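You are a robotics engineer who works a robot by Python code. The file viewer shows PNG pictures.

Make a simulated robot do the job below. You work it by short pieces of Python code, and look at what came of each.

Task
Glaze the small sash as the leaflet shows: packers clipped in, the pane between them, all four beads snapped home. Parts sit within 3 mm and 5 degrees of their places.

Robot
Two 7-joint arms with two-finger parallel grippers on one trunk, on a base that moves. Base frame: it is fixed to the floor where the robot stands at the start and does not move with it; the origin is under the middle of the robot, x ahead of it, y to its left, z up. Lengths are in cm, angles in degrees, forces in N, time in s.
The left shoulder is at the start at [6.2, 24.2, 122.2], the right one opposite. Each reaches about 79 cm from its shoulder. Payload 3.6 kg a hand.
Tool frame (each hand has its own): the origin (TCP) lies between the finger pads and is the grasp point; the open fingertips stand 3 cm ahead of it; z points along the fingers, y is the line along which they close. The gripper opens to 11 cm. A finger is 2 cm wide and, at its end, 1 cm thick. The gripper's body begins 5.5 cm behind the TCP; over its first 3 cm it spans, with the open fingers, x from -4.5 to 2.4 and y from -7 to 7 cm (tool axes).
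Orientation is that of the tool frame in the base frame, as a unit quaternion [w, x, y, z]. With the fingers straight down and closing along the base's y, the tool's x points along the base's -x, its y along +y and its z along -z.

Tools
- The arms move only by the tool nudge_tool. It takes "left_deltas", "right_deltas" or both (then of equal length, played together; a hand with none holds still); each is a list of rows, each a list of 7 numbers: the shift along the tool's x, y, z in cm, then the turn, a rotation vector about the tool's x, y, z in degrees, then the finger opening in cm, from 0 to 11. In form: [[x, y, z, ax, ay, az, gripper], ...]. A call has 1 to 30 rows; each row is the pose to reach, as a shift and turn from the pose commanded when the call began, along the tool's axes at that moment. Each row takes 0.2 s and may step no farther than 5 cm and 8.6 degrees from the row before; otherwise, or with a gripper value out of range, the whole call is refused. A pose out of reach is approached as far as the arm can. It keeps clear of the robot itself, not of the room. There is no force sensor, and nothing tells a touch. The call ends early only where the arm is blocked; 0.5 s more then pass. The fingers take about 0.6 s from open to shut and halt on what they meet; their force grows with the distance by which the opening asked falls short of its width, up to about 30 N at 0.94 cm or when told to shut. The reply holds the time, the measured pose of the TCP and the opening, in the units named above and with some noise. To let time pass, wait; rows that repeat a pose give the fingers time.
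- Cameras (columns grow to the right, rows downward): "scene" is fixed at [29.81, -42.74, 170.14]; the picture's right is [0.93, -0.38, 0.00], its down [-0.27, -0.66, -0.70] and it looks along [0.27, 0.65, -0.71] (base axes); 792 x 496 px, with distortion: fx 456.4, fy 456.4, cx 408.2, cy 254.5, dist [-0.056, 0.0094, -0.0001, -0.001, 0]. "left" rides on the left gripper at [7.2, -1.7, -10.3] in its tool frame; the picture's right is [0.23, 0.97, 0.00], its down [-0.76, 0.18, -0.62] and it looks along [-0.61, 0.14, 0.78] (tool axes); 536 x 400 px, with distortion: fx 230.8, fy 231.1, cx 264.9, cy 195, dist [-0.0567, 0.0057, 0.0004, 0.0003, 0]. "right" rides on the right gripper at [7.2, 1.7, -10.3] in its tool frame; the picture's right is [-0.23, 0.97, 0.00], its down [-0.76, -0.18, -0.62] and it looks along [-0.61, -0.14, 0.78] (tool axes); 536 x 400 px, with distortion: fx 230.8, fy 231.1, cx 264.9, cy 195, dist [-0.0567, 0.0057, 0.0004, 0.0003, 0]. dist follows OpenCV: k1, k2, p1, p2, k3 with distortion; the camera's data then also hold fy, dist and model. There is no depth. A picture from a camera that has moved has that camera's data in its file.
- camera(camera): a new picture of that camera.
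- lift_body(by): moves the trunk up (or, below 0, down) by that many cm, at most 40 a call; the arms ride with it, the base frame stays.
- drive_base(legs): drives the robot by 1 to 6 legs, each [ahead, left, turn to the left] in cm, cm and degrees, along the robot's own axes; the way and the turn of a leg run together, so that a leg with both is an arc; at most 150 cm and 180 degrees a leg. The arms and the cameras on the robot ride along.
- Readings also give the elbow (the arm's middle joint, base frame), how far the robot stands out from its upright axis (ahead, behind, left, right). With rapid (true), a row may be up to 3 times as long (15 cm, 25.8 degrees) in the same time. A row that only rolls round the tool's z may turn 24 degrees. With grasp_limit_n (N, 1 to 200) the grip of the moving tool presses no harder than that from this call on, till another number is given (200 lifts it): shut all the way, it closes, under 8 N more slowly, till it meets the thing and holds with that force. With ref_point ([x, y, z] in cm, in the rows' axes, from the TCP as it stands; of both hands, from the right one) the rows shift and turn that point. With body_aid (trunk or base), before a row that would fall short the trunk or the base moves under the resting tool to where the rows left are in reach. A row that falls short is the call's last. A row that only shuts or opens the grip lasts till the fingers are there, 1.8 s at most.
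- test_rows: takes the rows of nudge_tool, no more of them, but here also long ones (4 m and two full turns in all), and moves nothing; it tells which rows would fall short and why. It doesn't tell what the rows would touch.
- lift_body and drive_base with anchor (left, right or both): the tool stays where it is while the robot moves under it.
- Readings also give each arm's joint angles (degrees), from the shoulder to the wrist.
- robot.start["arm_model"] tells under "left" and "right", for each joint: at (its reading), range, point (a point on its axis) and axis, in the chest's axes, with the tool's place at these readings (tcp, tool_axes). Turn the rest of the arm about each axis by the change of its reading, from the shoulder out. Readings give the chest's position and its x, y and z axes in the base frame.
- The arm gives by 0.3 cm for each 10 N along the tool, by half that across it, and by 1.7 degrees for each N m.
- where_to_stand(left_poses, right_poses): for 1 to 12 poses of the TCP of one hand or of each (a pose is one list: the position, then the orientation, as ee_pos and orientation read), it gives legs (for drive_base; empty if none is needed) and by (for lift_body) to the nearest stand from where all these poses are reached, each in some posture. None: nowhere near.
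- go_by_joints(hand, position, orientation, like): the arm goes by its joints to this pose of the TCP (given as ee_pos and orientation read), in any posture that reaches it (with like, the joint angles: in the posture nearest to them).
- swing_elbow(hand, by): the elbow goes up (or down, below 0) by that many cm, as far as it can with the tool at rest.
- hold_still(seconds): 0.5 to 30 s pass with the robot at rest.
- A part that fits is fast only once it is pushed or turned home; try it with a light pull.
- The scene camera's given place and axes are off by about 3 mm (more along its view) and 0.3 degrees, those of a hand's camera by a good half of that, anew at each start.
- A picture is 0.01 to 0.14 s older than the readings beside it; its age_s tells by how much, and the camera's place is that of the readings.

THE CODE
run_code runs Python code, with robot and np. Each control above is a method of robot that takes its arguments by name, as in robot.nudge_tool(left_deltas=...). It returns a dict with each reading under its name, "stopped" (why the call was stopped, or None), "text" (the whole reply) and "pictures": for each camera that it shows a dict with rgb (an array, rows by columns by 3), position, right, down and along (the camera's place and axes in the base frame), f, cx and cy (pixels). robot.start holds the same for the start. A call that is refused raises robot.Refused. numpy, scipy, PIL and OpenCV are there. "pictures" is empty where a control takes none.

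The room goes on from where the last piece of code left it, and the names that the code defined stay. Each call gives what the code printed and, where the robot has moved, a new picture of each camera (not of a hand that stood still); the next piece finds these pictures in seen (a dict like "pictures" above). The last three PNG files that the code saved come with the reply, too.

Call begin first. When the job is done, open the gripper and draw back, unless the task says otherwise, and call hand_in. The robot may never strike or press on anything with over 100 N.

Request:
begin()

```text
The code runs in /workdir/runs/start0.
time_s: 0.0
left_ee_pos: [28.13, 40.75, 121.83]
left_orientation: [0.0, 0.0, 1.0, -0.001]
left_width: 11.0
left_joint angles: [30.3, 137.6, -13.5, 124.4, 163.9, -95.2, 42.8]
left_elbow: [-0.41, 45.72, 144.04]
right_ee_pos: [28.45, 2.34, 115.31]
right_orientation: [-0.001, 0.0, 1.0, 0.0]
right_width: 10.99
right_joint angles: [118.8, 8.4, -84.7, 116.5, -100.3, 106.2, -105.1]
right_elbow: [35.26, -25.94, 134.24]
trunk travel left (down, up): [-33.8, 42.5]
robot x, y, heading: [-0.09, 0.04, 0.0]
stands out: [42.3, 27.0, 53.0, 32.1]
chest position: [4.23, 0.05, 122.42]
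chest axes: [[0.9932, 0.0, -0.1161], [0.0, 1.0, -0.0002], [0.1161, 0.0002, 0.9932]]
at 0 s; pictures: scene, right, left
```

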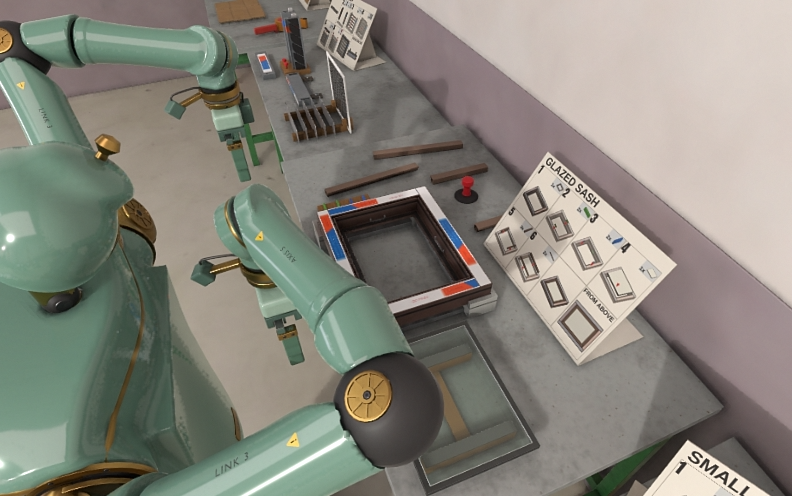

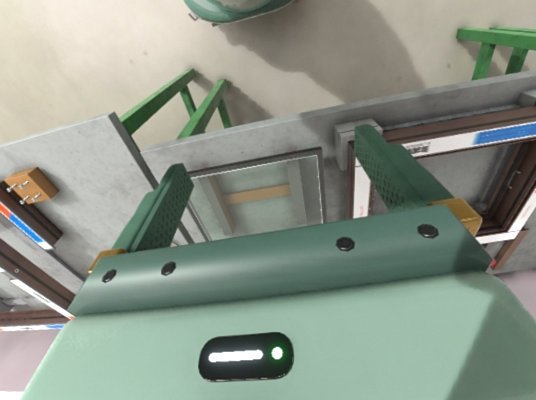

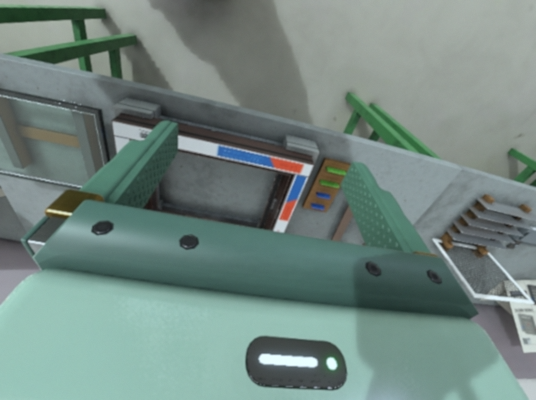

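```python
from PIL import Image
import cv2, json
S=robot.start
for k,v in S.items():
    if k!='pictures': print(k, v)
for k,p in S['pictures'].items():
    print(k,{a:b for a,b in p.items() if a!='rgb'}, p['rgb'].shape)
im=Image.fromarray(S['pictures']['scene']['rgb'])
im.crop((470,140,690,380)).resize((1100,1200),Image.LANCZOS).save('a.png')
im.crop((290,120,550,340)).resize((1300,1100),Image.LANCZOS).save('b.png')
```

```text
stopped None
text time_s: 0.0
left_ee_pos: [28.13, 40.75, 121.83]
left_orientation: [0.0, 0.0, 1.0, -0.001]
left_width: 11.0
left_joint angles: [30.3, 137.6, -13.5, 124.4, 163.9, -95.2, 42.8]
left_elbow: [-0.41, 45.72, 144.04]
right_ee_pos: [28.45, 2.34, 115.31]
right_orientation: [-0.001, 0.0, 1.0, 0.0]
right_width: 10.99
right_joint angles: [118.8, 8.4, -84.7, 116.5, -100.3, 106.2, -105.1]
right_elbow: [35.26, -25.94, 134.24]
trunk travel left (down, up): [-33.8, 42.5]
robot x, y, heading: [-0.09, 0.04, 0.0]
stands out: [42.3, 27.0, 53.0, 32.1]
chest position: [4.23, 0.05, 122.42]
chest axes: [[0.9932, 0.0, -0.1161], [0.0, 1.0, -0.0002], [0.1161, 0.0002, 0.9932]]
time_s 0.0
left_ee_pos [28.13, 40.75, 121.83]
left_orientation [0.0, 0.0, 1.0, -0.001]
left_width 11.0
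left_joint angles [30.3, 137.6, -13.5, 124.4, 163.9, -95.2, 42.8]
left_elbow [-0.41, 45.72, 144.04]
right_ee_pos [28.45, 2.34, 115.31]
right_orientation [-0.001, 0.0, 1.0, 0.0]
right_width 10.99
right_joint angles [118.8, 8.4, -84.7, 116.5, -100.3, 106.2, -105.1]
right_elbow [35.26, -25.94, 134.24]
trunk travel left (down, up) [-33.8, 42.5]
robot x, y, heading [-0.09, 0.04, 0.0]
stands out [42.3, 27.0, 53.0, 32.1]
chest position [4.23, 0.05, 122.42]
chest axes [[0.9932, 0.0, -0.1161], [0.0, 1.0, -0.0002], [0.1161, 0.0002, 0.9932]]
arm_model {'left': {'at': [30.25, 137.62, -13.54, 124.45, 163.86, -95.24, 42.8], 'range': [[-66.0, 170.0], [-23.0, 147.0], [-147.0, 147.0], [2.0, 144.0], [-164.0, 164.0], [-164.0, 164.0], [-172.0, 172.0]], 'point': [[1.95, 17.35, 0.03], [1.95, 24.15, 0.03], [-1.53, 30.46, 6.0], [-6.99, 45.68, 20.97], [2.56, 45.39, 22.45], [21.53, 40.71, 21.09], [22.17, 40.71, 15.63]], 'axis': [[0.0, -1.0, -0.0002], [0.8636, -0.0001, 0.5041], [0.3724, -0.674, -0.638], [0.1281, 0.7182, -0.6839], [-0.9686, 0.2386, 0.0691], [-0.6423, -0.6354, 0.4286], [-0.1165, 0.0006, 0.9932]], 'slides': [False, False, False, False, False, False, False], 'tcp': [23.75, 40.7, 2.22], 'tool_axes': [[-0.9932, -0.0006, -0.1165], [-0.0005, 1.0, -0.0007], [0.1165, -0.0006, -0.9932]]}, 'right': {'at': [118.8, 8.4, -84.74, 116.47, -100.31, 106.18, -105.05], 'range': [[-66.0, 170.0], [-23.0, 147.0], [-147.0, 147.0], [2.0, 144.0], [-164.0, 164.0], [-164.0, 164.0], [-172.0, 172.0]], 'point': [[1.95, -17.39, 0.02], [1.95, -24.19, 0.02], [10.07, -25.56, 4.48], [29.24, -25.88, 15.33], [28.74, -16.26, 16.06], [22.63, 2.29, 14.54], [23.27, 2.29, 9.07]], 'axis': [[0.0, -1.0, -0.0002], [0.482, 0.0002, -0.8762], [0.8668, -0.1462, 0.4768], [-0.4917, -0.0908, 0.866], [-0.3117, 0.947, -0.0777], [-0.7724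, 0.2252, -0.5939], [0.1162, 0.0003, -0.9932]], 'slides': [False, False, False, False, False, False, False], 'tcp': [24.84, 2.3, -4.34], 'tool_axes': [[-0.9932, 0.0001, -0.1162], [0.0001, 1.0, 0.0003], [0.1162, 0.0003, -0.9932]]}}
scene {'position': array([ 29.81, -42.74, 170.14]), 'right': array([ 0.9251, -0.3798,  0.    ]), 'down': array([-0.2698, -0.657 , -0.7039]), 'along': array([ 0.2674,  0.6512, -0.7103]), 'f': 456.4, 'cx': 408.2, 'cy': 254.5, 'fy': 456.4, 'dist': array([-0.056 ,  0.0094, -0.0001, -0.001 ,  0.    ]), 'model': 'radial', 'age_s': 0.017} (496, 792, 3)
right {'position': array([ 21.23,   3.98, 125.34]), 'right': array([0.2282, 0.9736, 0.0016]), 'down': array([ 0.7618, -0.1796,  0.6225]), 'along': array([ 0.6064, -0.1409, -0.7826]), 'f': 230.8, 'cx': 264.9, 'cy': 195.0, 'fy': 231.1, 'dist': array([-0.0567,  0.0057,  0.0004,  0.0003,  0.    ]), 'model': 'radial', 'age_s': 0.036} (400, 536, 3)
left {'position': array([ 20.82,  39.11, 132.24]), 'right': array([-2.278e-01,  9.737e-01, -4.000e-04]), 'down': array([0.7614, 0.1784, 0.6232]), 'along': array([ 0.6069,  0.1417, -0.7821]), 'f': 230.8, 'cx': 264.9, 'cy': 195.0, 'fy': 231.1, 'dist': array([-0.0567,  0.0057,  0.0004,  0.0003,  0.    ]), 'model': 'radial', 'age_s': 0.035} (400, 536, 3)
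at 0 s; pictures: a.png, b.png
```

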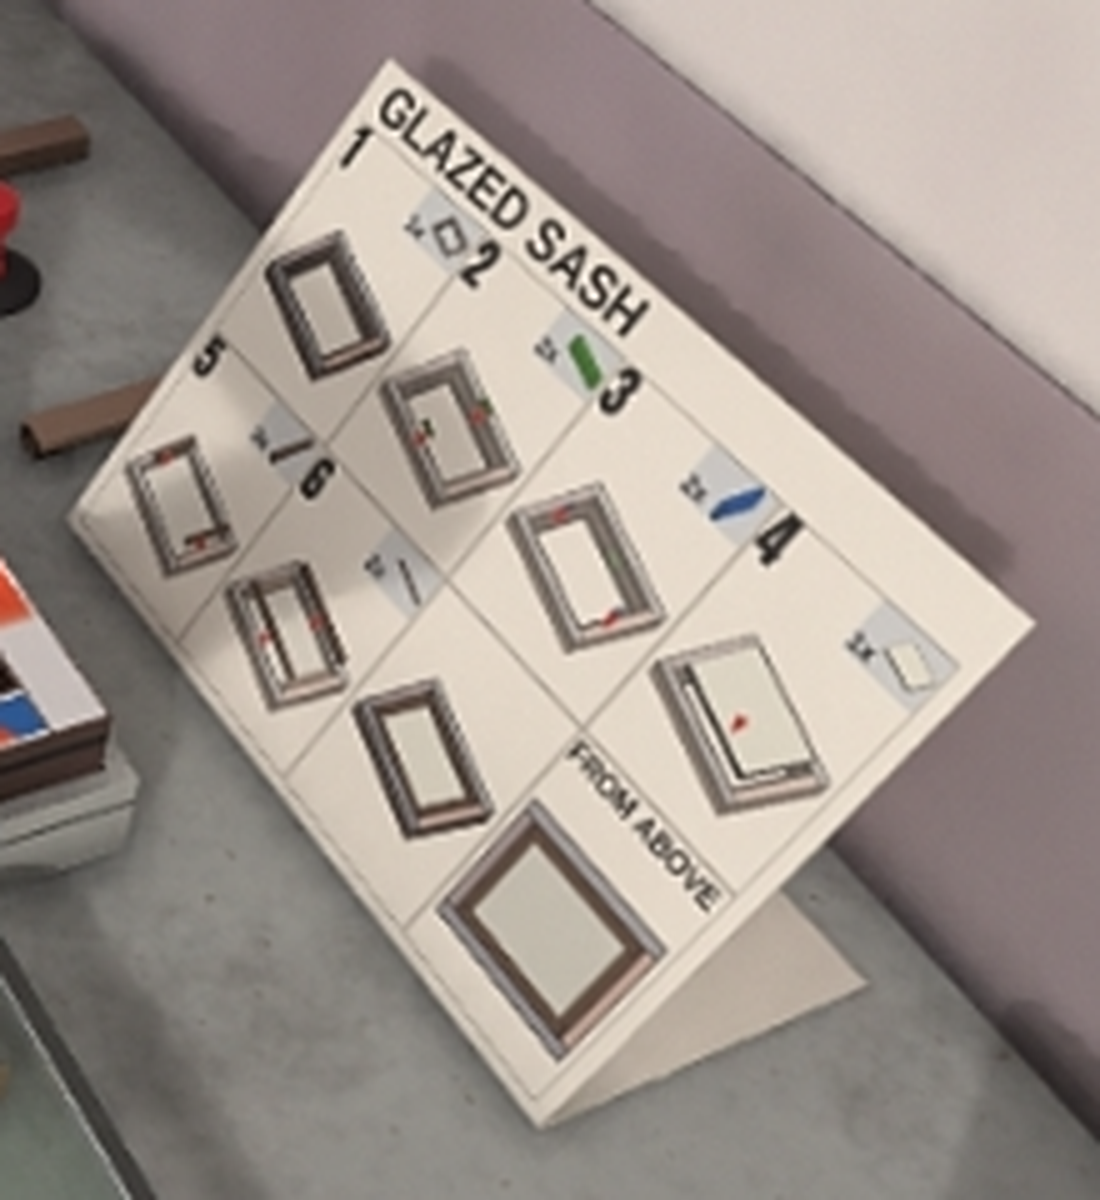

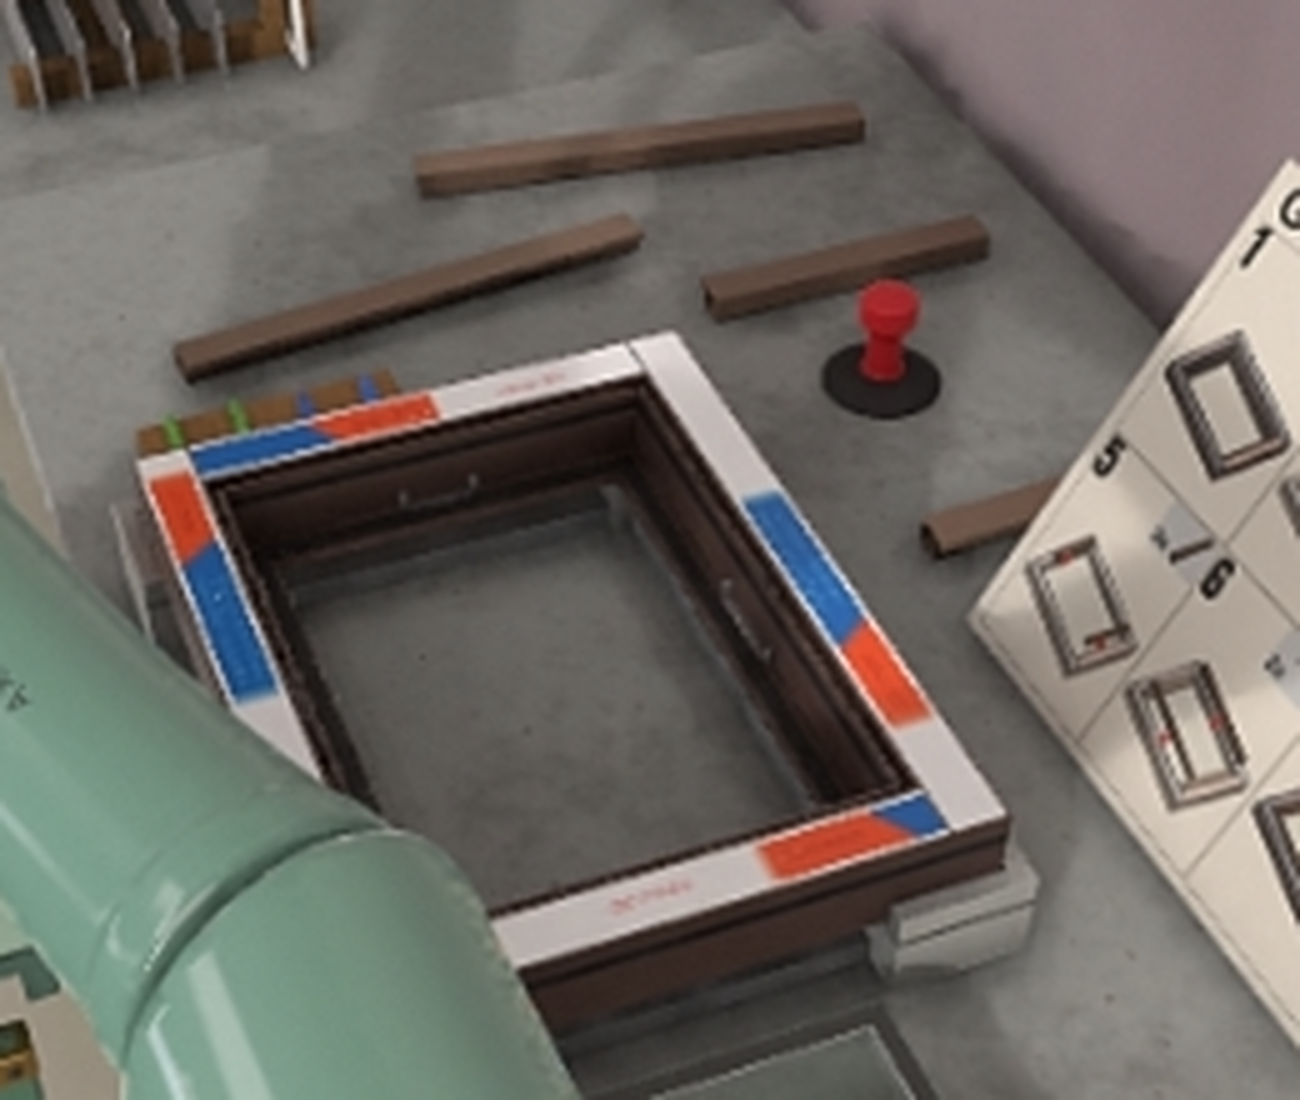

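```python
src = r'''
import numpy as np, cv2
from PIL import Image, ImageDraw
from scipy.spatial.transform import Rotation as Rot, Slerp
np.set_printoptions(precision=2, suppress=True, linewidth=160)
def q2R(q): return Rot.from_quat([q[1],q[2],q[3],q[0]]).as_matrix()
def R2q(R):
    x,y,z,w=Rot.from_matrix(R).as_quat(); return [float(w),float(x),float(y),float(z)]
def Kmat(p): return np.array([[p['f'],0,p['cx']],[0,p.get('fy',p['f']),p['cy']],[0,0,1.]])
def camR(p):
    M=np.array([p['right'],p['down'],p['along']],float).T
    U,_,V=np.linalg.svd(M); return U@V
def ray(p,uv):
    n=cv2.undistortPointsIter(np.array(uv,float).reshape(-1,1,2),Kmat(p),np.array(p['dist'],float),None,None,(3,50,1e-9)).reshape(-1,2)
    d=np.c_[n,np.ones(len(n))]@camR(p).T
    d/=np.linalg.norm(d,axis=1)[:,None]
    return d[0] if np.ndim(uv)==1 else d
def onz(p,uv,z):
    d=ray(p,uv); o=np.array(p['position'],float)
    t=(z-o[2])/d[...,2]
    return o+d*(t[...,None] if np.ndim(t) else t)
def onplane(p,uv,P0,n):
    d=ray(p,uv); o=np.array(p['position'],float); n=np.array(n,float)
    t=((np.array(P0)-o)@n)/(d@n)
    return o+d*(t[...,None] if np.ndim(t) else t)
def proj(p,X):
    X=np.array(X,float); c=(X.reshape(-1,3)-p['position'])@camR(p)
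    x=c[:,0]/c[:,2]; y=c[:,1]/c[:,2]; k1,k2,p1,p2,k3=p['dist']; r2=x*x+y*y
    g=1+k1*r2+k2*r2*r2+k3*r2**3
    xd=x*g+2*p1*x*y+p2*(r2+2*x*x); yd=y*g+p1*(r2+2*y*y)+2*p2*x*y
    u=np.c_[p['f']*xd+p['cx'],p.get('fy',p['f'])*yd+p['cy']]
    u[(c[:,2]<=0.1)|(r2>6)]=-1e4
    return u[0] if X.ndim==1 else u.reshape(X.shape[:-1]+(2,))
def tri(*obs):
    A=np.zeros((3,3));b=np.zeros(3)
    for p,uv in obs:
        d=ray(p,uv);M=np.eye(3)-np.outer(d,d);A+=M;b+=M@p['position']
    X=np.linalg.solve(A,b)
    return X,[np.round(proj(p,X)-uv,1) for p,uv in obs]
def zoom(p,box,s,name,gamma=1.0,grid=10,pts=None,lines=None):
    rgb=p['rgb'] if isinstance(p,dict) else p
    x0,y0,x1,y1=box
    a=(255*(rgb/255.)**gamma).astype(np.uint8)
    im=Image.fromarray(a).crop(box).resize((int((x1-x0)*s),int((y1-y0)*s)),Image.BICUBIC)
    d=ImageDraw.Draw(im)
    f=lambda u,v:((u-x0+.5)*s,(v-y0+.5)*s)
    if grid:
        for x in range(-(-x0//grid)*grid,x1,grid):
            X=(x-x0+.5)*s; d.line([X,0,X,7],fill=(255,255,0)); d.text((X+2,7),str(x),fill=(255,255,0))
        for y in range(-(-y0//grid)*grid,y1,grid):
            Y=(y-y0+.5)*s; d.line([0,Y,7,Y],fill=(255,255,0)); d.text((8,Y-5),str(y),fill=(255,255,0))
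        for x in range(-(-x0//grid)*grid,x1,grid):
            for y in range(-(-y0//grid)*grid,y1,grid):
                X,Y=f(x,y); d.point([X,Y],fill=(255,255,0));d.point([X+1,Y],fill=(0,0,0))
    if pts is not None:
        for u,v in np.array(pts).reshape(-1,2):
            X,Y=f(u,v); d.ellipse([X-3,Y-3,X+3,Y+3],outline=(0,255,255))
    if lines is not None:
        for L in lines:
            d.line([f(u,v) for u,v in L if u>-5000],fill=(0,255,255))
    if name: im.save(name)
    return im
def rectify(p,O,ex,ey,w,h,s,name=None,gamma=1.0,ticks=None):
    # picture of the plane O+a*ex+b*ey, a in 0..w to the right, b in 0..h downward, s px/cm
    a,b=np.meshgrid((np.arange(int(w*s))+.5)/s,(np.arange(int(h*s))+.5)/s)
    X=np.array(O,float)+a[...,None]*np.array(ex,float)+b[...,None]*np.array(ey,float)
    u=proj(p,X).astype(np.float32)
    g=(255*(p['rgb']/255.)**gamma).astype(np.uint8)
    out=cv2.remap(g,u[...,0],u[...,1],cv2.INTER_CUBIC)
    if name: Image.fromarray(out).save(name)
    return out
def top(p,z,xr,yr,s,name=None,gamma=1.0,step=1):
    # top view: base x up, base y to the left
    out=rectify(p,[xr[1],yr[1],z],[0,-1,0],[-1,0,0],yr[1]-yr[0],xr[1]-xr[0],s,None,gamma)
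    im=Image.fromarray(out); d=ImageDraw.Draw(im)
    xs=np.arange(np.ceil(xr[0]/step)*step,xr[1],step); ys=np.arange(np.ceil(yr[0]/step)*step,yr[1],step)
    for x in xs: d.text((2,(xr[1]-x)*s-5),'%g'%x,fill=(255,255,0))
    for y in ys: d.text(((yr[1]-y)*s-6,2),'%g'%y,fill=(255,255,0))
    for x in xs:
        for y in ys:
            X,Y=(yr[1]-y)*s,(xr[1]-x)*s
            d.line([X-1,Y,X+1,Y],fill=(255,255,0)); d.line([X,Y-1,X,Y+1],fill=(255,255,0))
    if name: im.save(name)
    return im
'''
open('h.py','w').write(src); exec(src)
P0=S['pictures']
zoom(P0['left'],(90,80,370,260),5,'a.png',0.7)
zoom(P0['right'],(150,90,536,290),3.6,'b.png',0.7)
zoom(P0['scene'],(300,170,560,496),4,'c.png',0.7)
```

```text
at 0 s; pictures: a.png, b.png, c.png
```

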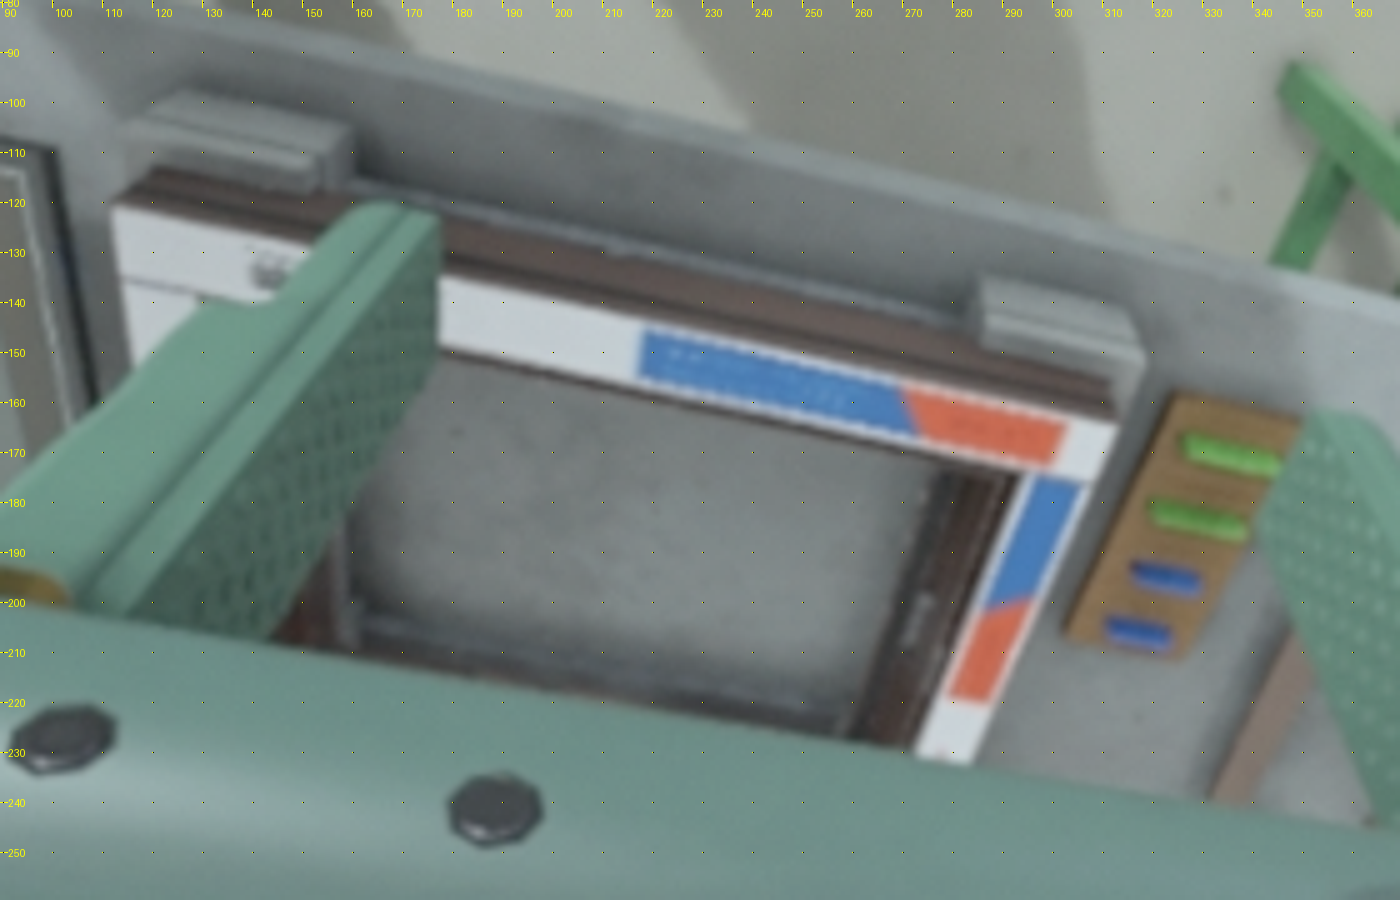

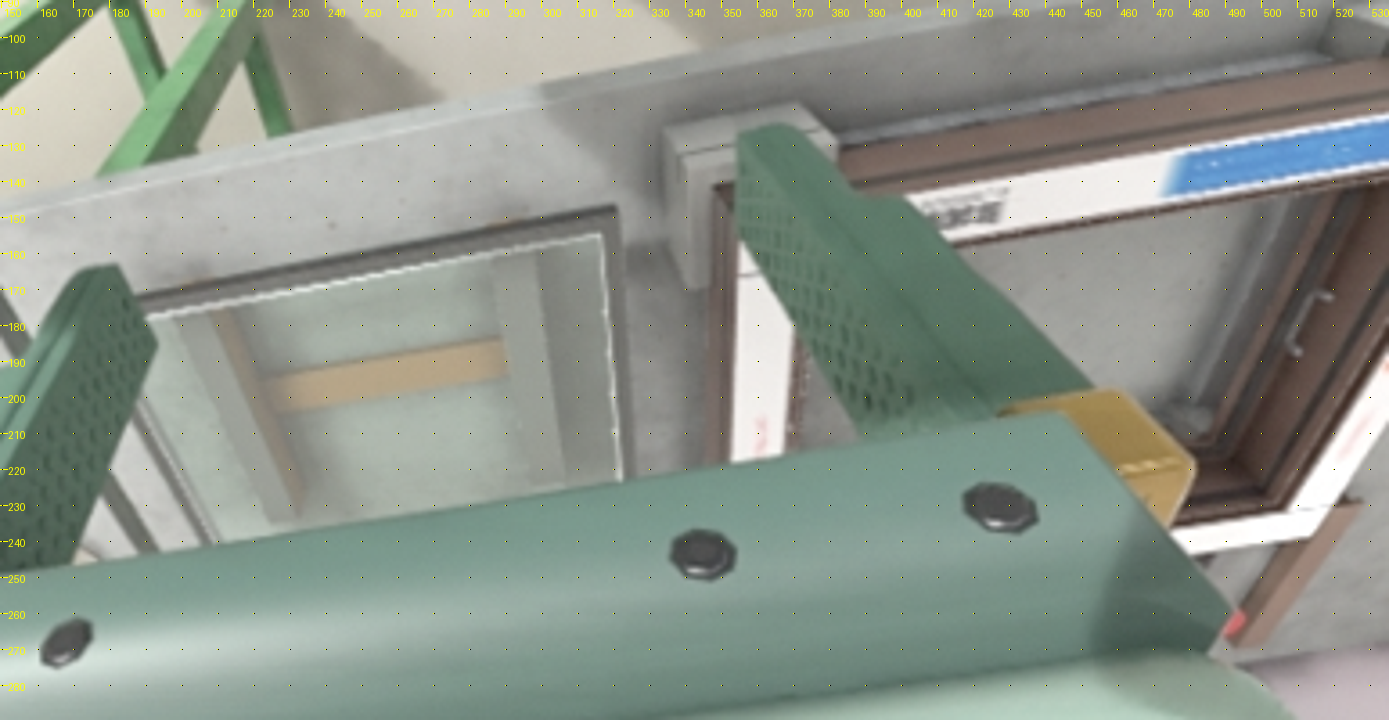

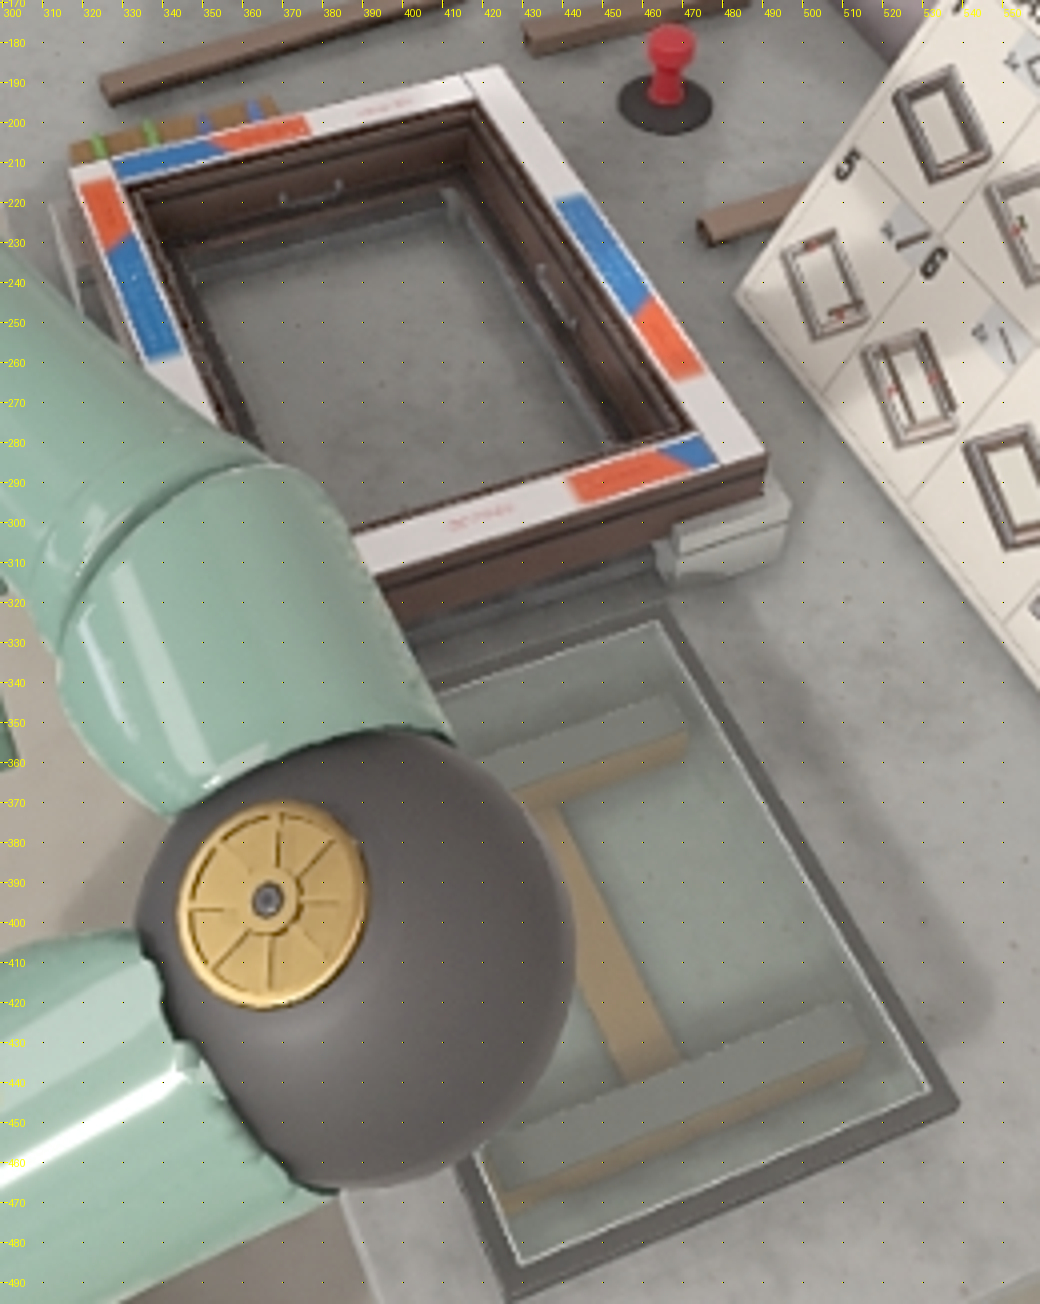

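```python
sc,L0,R0=P0['scene'],P0['left'],P0['right']
print('near-left corner',tri((sc,(317,211.5)),(L0,(312.5,164))))
print('blue end',tri((sc,(337,260)),(L0,(218,146)),(R0,(476,132))))
print('green',tri((sc,(317,206)),(L0,(349,162))))
print('tray far left', tri((sc,(367,193.5)),(L0,(326,211))))
print('pane corner', tri((sc,(463,325)),(R0,(323,240))))
```

```text
near-left corner (array([42.95, 54.52, 90.67]), [array([-0.4,  0.5]), array([0.1, 0.8])])
blue end (array([43.09, 34.75, 90.73]), [array([0.4, 0.3]), array([-0.2, -0.1]), array([ 1.1, -0.3])])
green (array([44.62, 66.13, 83.02]), [array([-0.9,  1.2]), array([0.2, 1.8])])
tray far left (array([60.91, 66.73, 82.89]), [array([-0.1,  0.2]), array([0. , 0.2])])
pane corner (array([63.1 ,  7.06, 90.56]), [array([ 0.5, -3.9]), array([-3.1, -2.3])])
at 0 s; pictures: none, as the robot has not moved
```

```python
top(sc,82,(30,115),(-40,100),10,'a.png',0.8,5)
top(sc,90.7,(35,85),(5,65),22,'b.png',0.7,2)
for n,uv in dict(l_bl=(484,243),l_br=(578,365),l_tl=(548,152),l_tr=(677,264),sucker=(465.5,195)).items(): print(n,onz(sc,uv,82))
```

```text
l_bl [84.3  34.21 82.  ]
l_br [84.7  -8.08 82.  ]
l_tl [128.13  66.49  82.  ]
l_tr [129.23   6.93  82.  ]
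sucker [89.54 55.51 82.  ]
at 0 s; pictures: a.png, b.png
```

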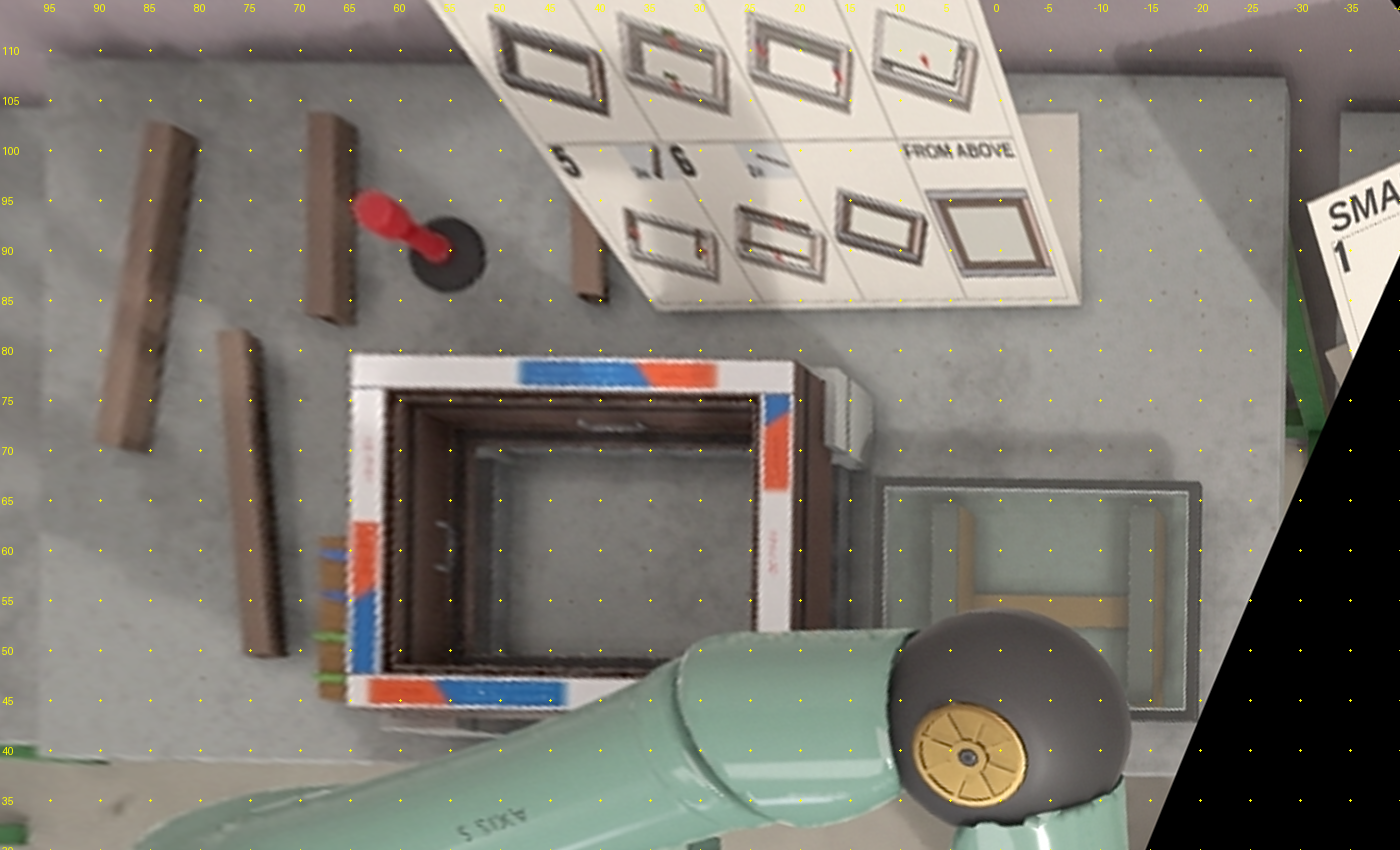

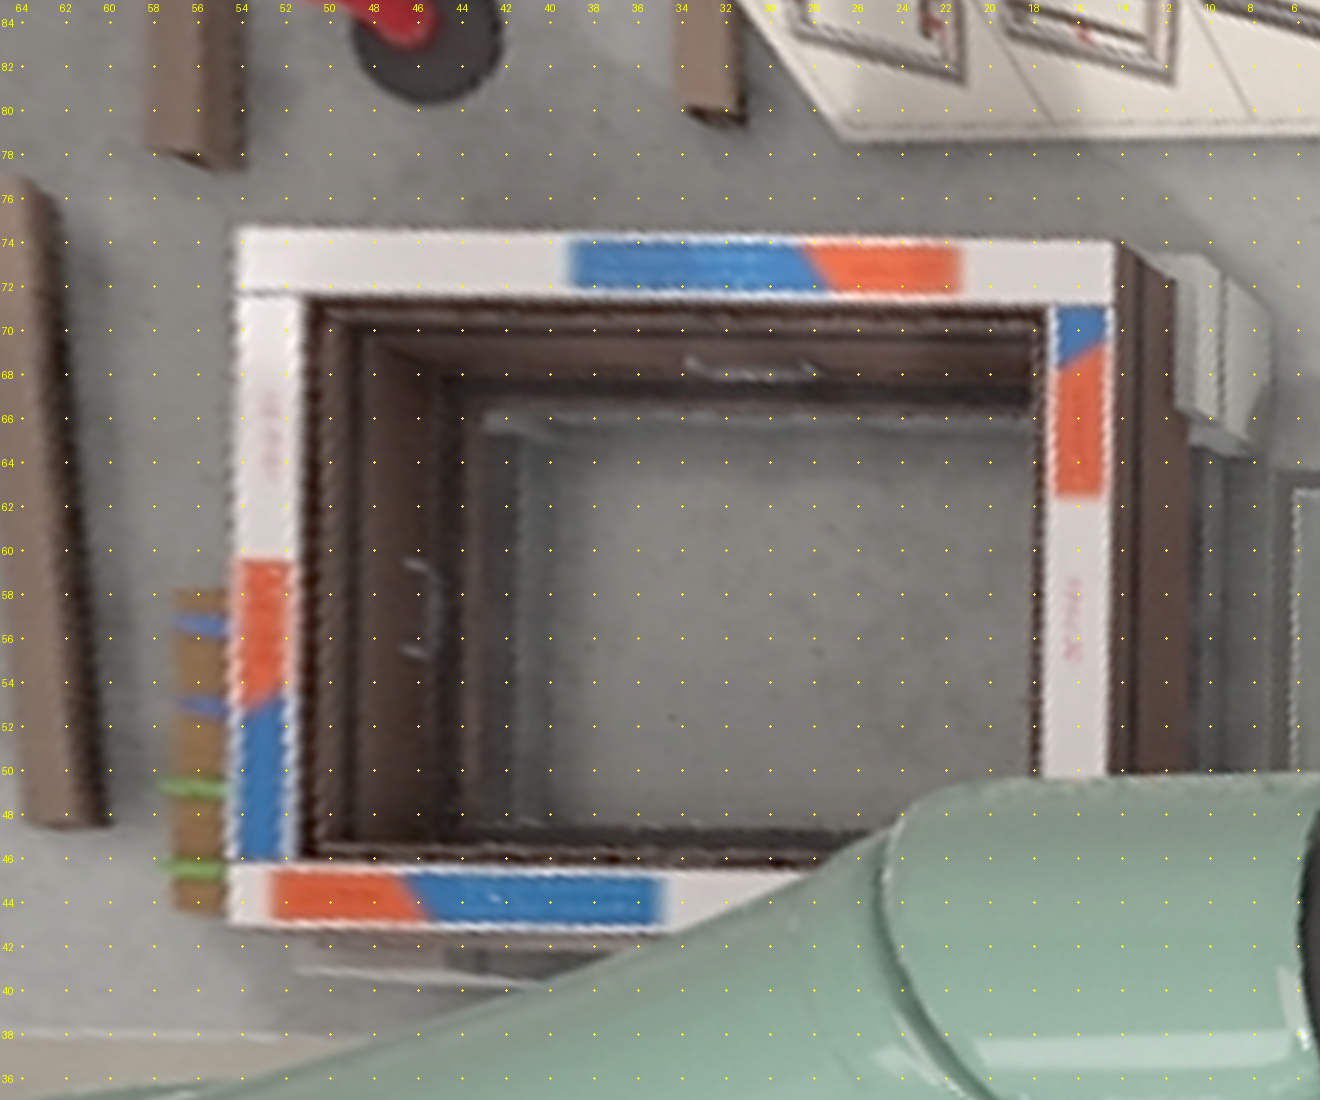

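```python
top(R0,0,(0,90),(-90,110),6,'a.png',0.8,10)
top(L0,0,(0,90),(-60,140),6,'b.png',0.8,10)
def Rd(yaw=0,pitch=0,roll=0):
    # fingers down; yaw about base z; pitch>0 swings the fingers toward the heading (tool -x); roll about tool x
    R=np.array([[-1,0,0],[0,1,0],[0,0,-1.]])
    return Rot.from_euler('z',yaw,degrees=True).as_matrix()@R@Rot.from_euler('y',-pitch,degrees=True).as_matrix()@Rot.from_euler('x',roll,degrees=True).as_matrix()
print(Rd(0,30))
def pose(p,R): return [float(a) for a in p]+R2q(R)
for nm,ps in dict(frame=[pose((70,34,89),Rd()),pose((47,34,89),Rd()),pose((58,50,89),Rd()),pose((58,18,89),Rd())],beads=[pose((93,67,83),Rd()),pose((86,86,83),Rd()),pose((93,41,83),Rd())]).items():
    r=robot.where_to_stand(left_poses=ps); print(nm,r['text'])
r=robot.where_to_stand(right_poses=[pose((79,11,105),Rd(0,35))]); print(r['text'])
for i in range(4):
    r=robot.camera(camera='left'); print(r['time_s'],r['left_ee_pos'] if 'left_ee_pos' in r else r.keys(), r['pictures']['left']['position'])
print(r['text'])
```

```text
[[-0.87  0.    0.5 ]
 [ 0.    1.    0.  ]
 [-0.5   0.   -0.87]]
frame legs: [[15.0, 0.0, 0.0]]
by: -10.0
beads legs: [[22.5, 52.5, 0.0], [0.0, 0.0, -60.0]]
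by: -10.0
legs: [[22.5, 7.5, 0.0]]
by: 0.0
Traceback (most recent call last):
  File "code5", line 14, in <module>
    r=robot.camera(camera='left'); print(r['time_s'],r['left_ee_pos'] if 'left_ee_pos' in r else r.keys(), r['pictures']['left']['position'])
                                         ~^^^^^^^^^^
KeyError: 'time_s'
at 0 s; pictures: scene, a.png, b.png
```

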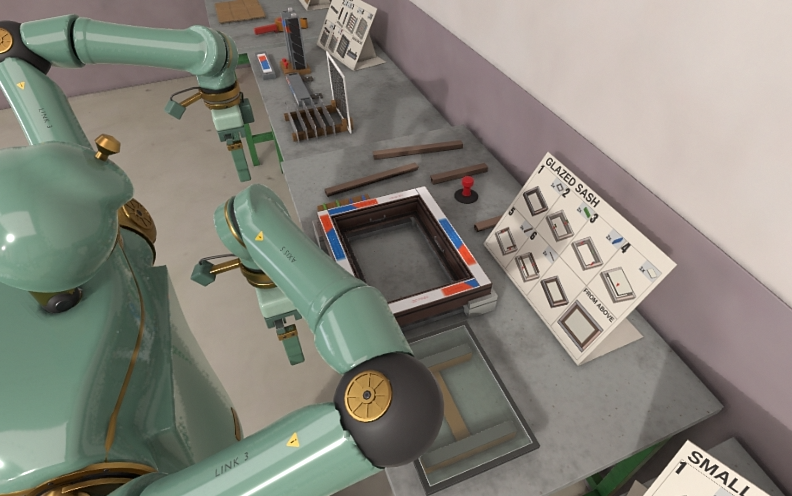

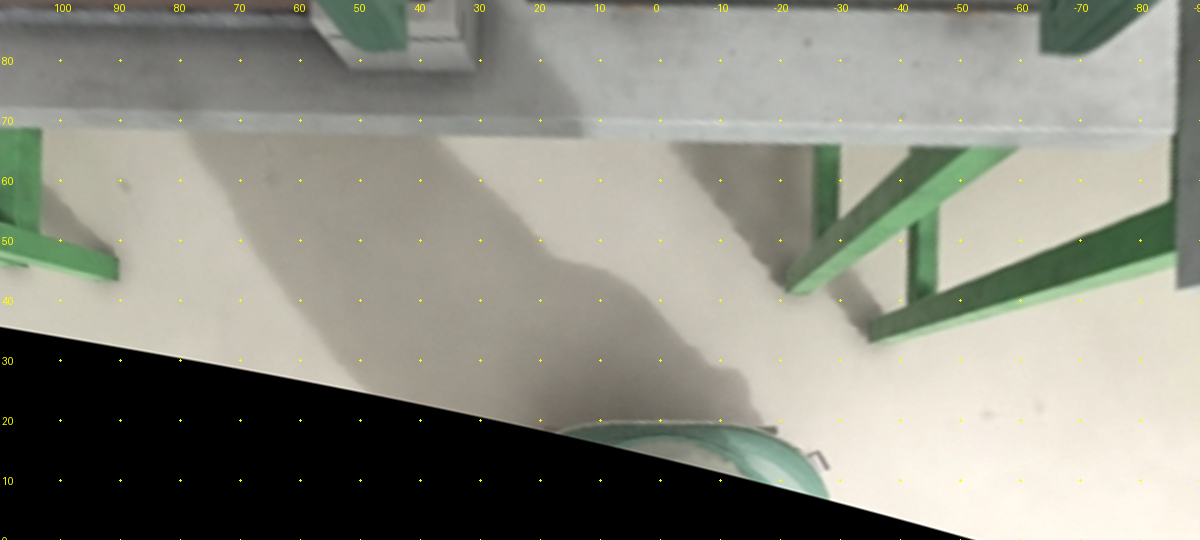

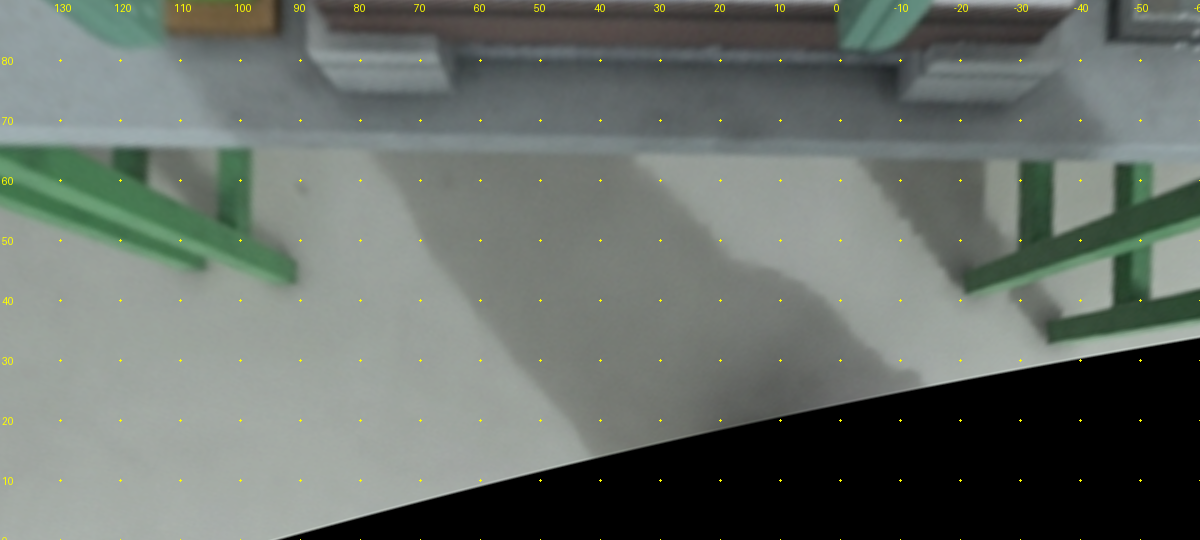

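```python
o=rectify(sc,[-20,0,140],[1,0,0],[0,0,-1],70,140,7)
im=Image.fromarray(o);d=ImageDraw.Draw(im)
for x in range(-20,50,10): d.line([(x+20)*7,0,(x+20)*7,980],fill=(255,255,0)); d.text(((x+20)*7+2,2),str(x),fill=(255,0,0))
for z in range(0,140,10): d.text((2,(140-z)*7),str(z),fill=(255,0,0))
im.save('a.png')
r=robot.camera(camera='left'); print(r.keys(), r['text'])
rs=[robot.hold_still(seconds=0.5) for i in range(6)]
for r in rs: print(r['time_s'],r['left_ee_pos'],r['left_orientation'],r['left_width'],r['right_ee_pos'],r['robot x, y, heading'])
print(r['text'])
```

```text
dict_keys(['stopped', 'text', 'taken', 'pictures']) taken
0.5 [28.13, 40.75, 121.82] [0.0, 0.0, 1.0, -0.001] 11.0 [28.45, 2.34, 115.31] [-0.09, 0.04, 0.0]
1.0 [28.13, 40.75, 121.83] [0.0, 0.0, 1.0, -0.001] 11.0 [28.45, 2.34, 115.31] [-0.09, 0.04, 0.0]
1.5 [28.13, 40.75, 121.83] [0.0, 0.0, 1.0, -0.001] 11.0 [28.45, 2.34, 115.31] [-0.09, 0.04, 0.0]
2.0 [28.13, 40.75, 121.83] [0.0, 0.0, 1.0, -0.001] 11.0 [28.45, 2.34, 115.31] [-0.09, 0.04, 0.0]
2.5 [28.13, 40.75, 121.83] [0.0, 0.0, 1.0, -0.001] 11.0 [28.45, 2.34, 115.31] [-0.09, 0.04, 0.0]
3.1 [28.13, 40.75, 121.83] [0.0, 0.0, 1.0, -0.001] 11.0 [28.45, 2.34, 115.31] [-0.09, 0.04, 0.0]
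time_s: 3.1
left_ee_pos: [28.13, 40.75, 121.83]
left_orientation: [0.0, 0.0, 1.0, -0.001]
left_width: 11.0
left_joint angles: [30.3, 137.6, -13.5, 124.4, 163.9, -95.2, 42.8]
left_elbow: [-0.41, 45.72, 144.04]
right_ee_pos: [28.45, 2.34, 115.31]
right_orientation: [-0.001, 0.0, 1.0, 0.0]
right_width: 10.99
right_joint angles: [118.8, 8.4, -84.7, 116.5, -100.3, 106.2, -105.1]
right_elbow: [35.26, -25.94, 134.24]
trunk travel left (down, up): [-33.8, 42.5]
robot x, y, heading: [-0.09, 0.04, 0.0]
stands out: [42.3, 27.0, 53.0, 32.1]
chest position: [4.23, 0.05, 122.42]
chest axes: [[0.9932, 0.0, -0.1161], [0.0, 1.0, -0.0002], [0.1161, 0.0002, 0.9932]]
at 3 s; pictures: scene, a.png
```

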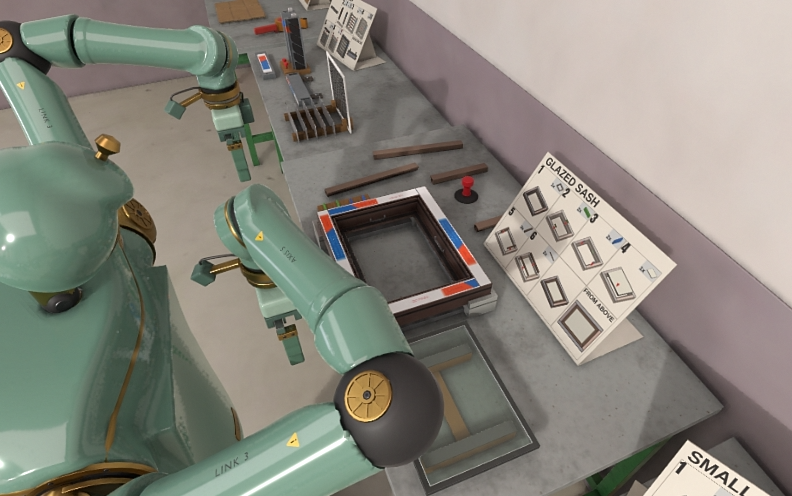

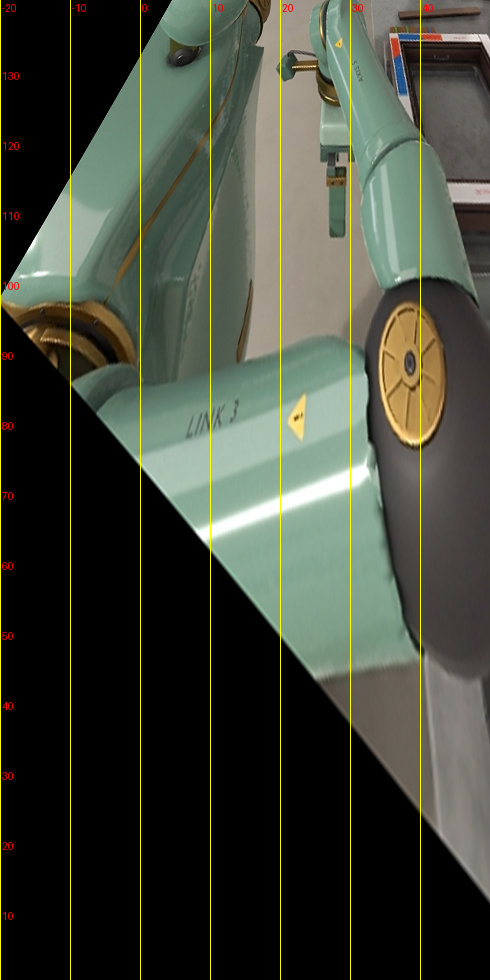

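```python
src2=r'''
ST={'last':None}
CMD={}
WID={'left':11.,'right':11.}
def upd(r):
    if 'left_ee_pos' in r: ST['last']=r
    if r.get('stopped'): print('STOPPED:',r['stopped'])
    return r
def meas(h):
    r=ST['last']; return np.array(r[h+'_ee_pos'],float), q2R(r[h+'_orientation'])
def sync(h=None):
    for k in ([h] if h else ['left','right']): CMD[k]=meas(k)
def row(h,p,R,w):
    p0,R0=CMD[h]
    return [float(a) for a in np.r_[R0.T@(np.array(p,float)-p0),np.degrees(Rot.from_matrix(R0.T@R).as_rotvec()),w]]
def interp(p0,R0,p1,R1,ds,da):
    rv=Rot.from_matrix(R0.T@R1).as_rotvec()
    n=int(max(1,np.ceil(np.linalg.norm(p1-p0)/ds-1e-6),np.ceil(np.degrees(np.linalg.norm(rv))/da-1e-6)))
    return [(p0+(p1-p0)*i/n,R0@Rot.from_rotvec(rv*i/n).as_matrix()) for i in range(1,n+1)]
def ang(Ra,Rb): return np.degrees(np.linalg.norm(Rot.from_matrix(Ra.T@Rb).as_rotvec()))
def test(h,way):
    r=robot.test_rows(**{h+'_deltas':[row(h,p,R,WID[h]) for p,R in way]}); return r['text']
def rep(h):
    p,R=meas(h); r=ST['last']
    print(h,'t',r['time_s'],'pos',p,'err',p-CMD[h][0],'rot err',np.degrees(Rot.from_matrix(R@CMD[h][1].T).as_rotvec()),'w',r[h+'_width'],'elb',r[h+'_elbow'],'q',r[h+'_joint angles'])
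def path(h,way,w=None,ds=3.,da=6.,quiet=False,hold=0,**kw):
    if w is not None: WID[h]=float(w)
    ps=[];p0,R0=CMD[h]
    for p,R in way:
        p=np.array(p0 if p is None else p,float); R=R0 if R is None else R
        ps+=interp(p0,R0,p,R,ds,da); p0,R0=p,R
    ps+=[ps[-1]]*hold
    while ps:
        n=0
        while n<min(30,len(ps)) and ang(CMD[h][1],ps[n][1])<150: n+=1
        ch,ps=ps[:n],ps[n:]
        r=upd(robot.nudge_tool(**{h+'_deltas':[row(h,p,R,WID[h]) for p,R in ch]},**kw))
        CMD[h]=ch[-1]
        pm,Rm=meas(h)
        if r['stopped'] or np.linalg.norm(pm-CMD[h][0])>1.6 or ang(Rm,CMD[h][1])>6:
            print(r['text']); rep(h); sync(h); raise RuntimeError('move fell short')
    ST['pics']=r['pictures']
    if not quiet: rep(h)
    return r
def mv(h,p=None,R=None,w=None,**kw): return path(h,[(p,R)],w,**kw)
def rel(h,d,**kw): return mv(h,CMD[h][0]+np.array(d,float),None,**kw)
def grip(h,w,**kw): return mv(h,None,None,w,**kw)
def fine(h,p=None,R=None,n=1,quiet=False):
    p=CMD[h][0] if p is None else np.array(p,float); R=CMD[h][1] if R is None else R
    for i in range(n):
        sync(h); r=mv(h,p,R,quiet=True)
    if not quiet: rep(h)
    return r
def gj(h,p,R,like=None):
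    kw={} if like is None else {'like':[float(a) for a in like]}
    r=upd(robot.go_by_joints(hand=h,position=[float(a) for a in p],orientation=R2q(R),**kw)); CMD[h]=(np.array(p,float),R); rep(h); sync(h); return r
def body():
    r=ST['last']; print('base',r['robot x, y, heading'],'chest',r['chest position'],r['chest axes'][2],'out',r['stands out'],'travel',r['trunk travel left (down, up)'])
def drive(legs,**kw):
    r=upd(robot.drive_base(legs=[[float(a) for a in l] for l in legs],**kw)); sync(); body(); return r
def lift(by,**kw):
    r=upd(robot.lift_body(by=float(by),**kw)); sync(); body(); return r
def wait(s=0.5): return upd(robot.hold_still(seconds=s))
def cam(c): return robot.camera(camera=c)['pictures'][c]
def Rd(yaw=0,pitch=0,roll=0):
    # fingers down; yaw about base z; pitch>0 swings the fingers toward the heading (tool -x); roll about tool x
    R=np.array([[-1,0,0],[0,1,0],[0,0,-1.]])
    return Rot.from_euler('z',yaw,degrees=True).as_matrix()@R@Rot.from_euler('y',-pitch,degrees=True).as_matrix()@Rot.from_euler('x',roll,degrees=True).as_matrix()
def pose(p,R): return [float(a) for a in p]+R2q(R)
'''
open('m.py','w').write(src2); exec(src2)
wait(); sync()
drive([[14,8,0]])
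print(test('right',[((70,8,112),Rd(0,40)),((78,11,106),Rd(0,38))]))
```

```text
base [13.61, 7.81, -0.3] chest [18.11, 7.95, 122.52] [0.1165, 0.0003, 0.9932] out [42.3, 30.7, 53.1, 32.0] travel [-33.8, 42.5]
every row is in reach
at 6 s; pictures: scene, right, left
```

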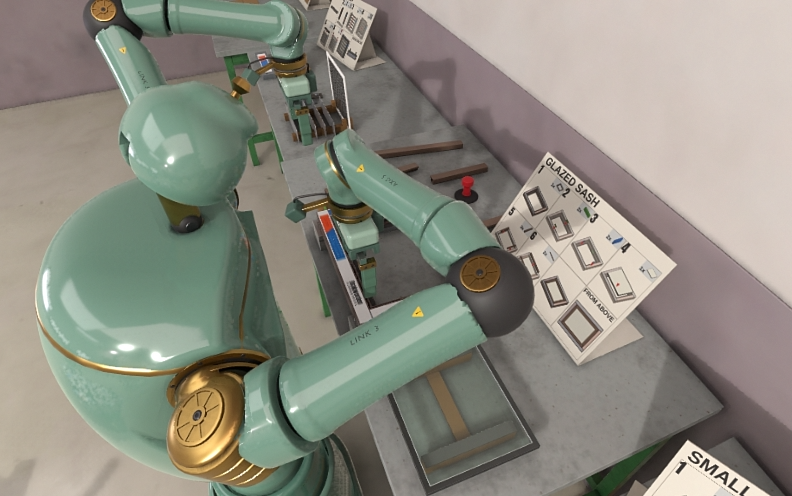

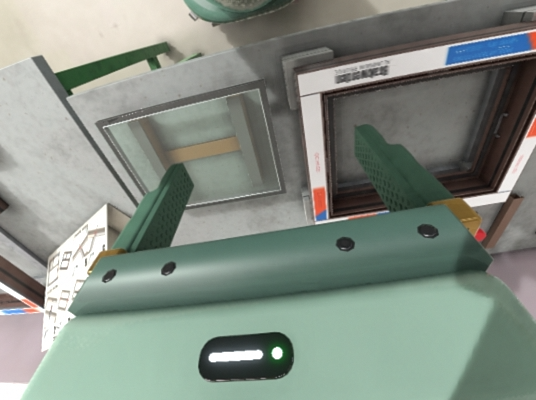

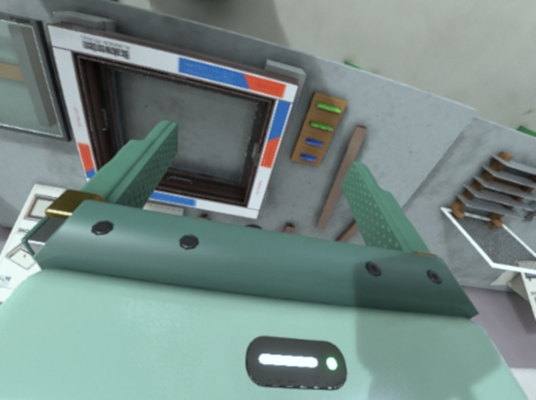

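```python
V={}
V['L1']=seen['left'];V['R1']=seen['right']
path('right',[((68,10,112),Rd(0,35)),((78,11,107),Rd(0,42))])
p=cam('right');V['leaf0']=p
LO=np.array([99.7,34.2,107.6]); ley=np.array([-15.2,0,-25.6]); ley/=np.linalg.norm(ley)
rectify(p,LO+[0,1,0]-ley,[0,-1,0],ley,45,32,30,'a.png')
```

```text
right t 9.0 pos [ 77.99  10.86 106.97] err [-0.01 -0.14 -0.03] rot err [-0.13  0.16 -0.3 ] w 10.99 elb [50.58, -13.33, 127.3] q [108.3, -0.5, -110.3, 68.8, -134.8, 74.2, -119.9]
at 9 s; pictures: scene, right, a.png
```

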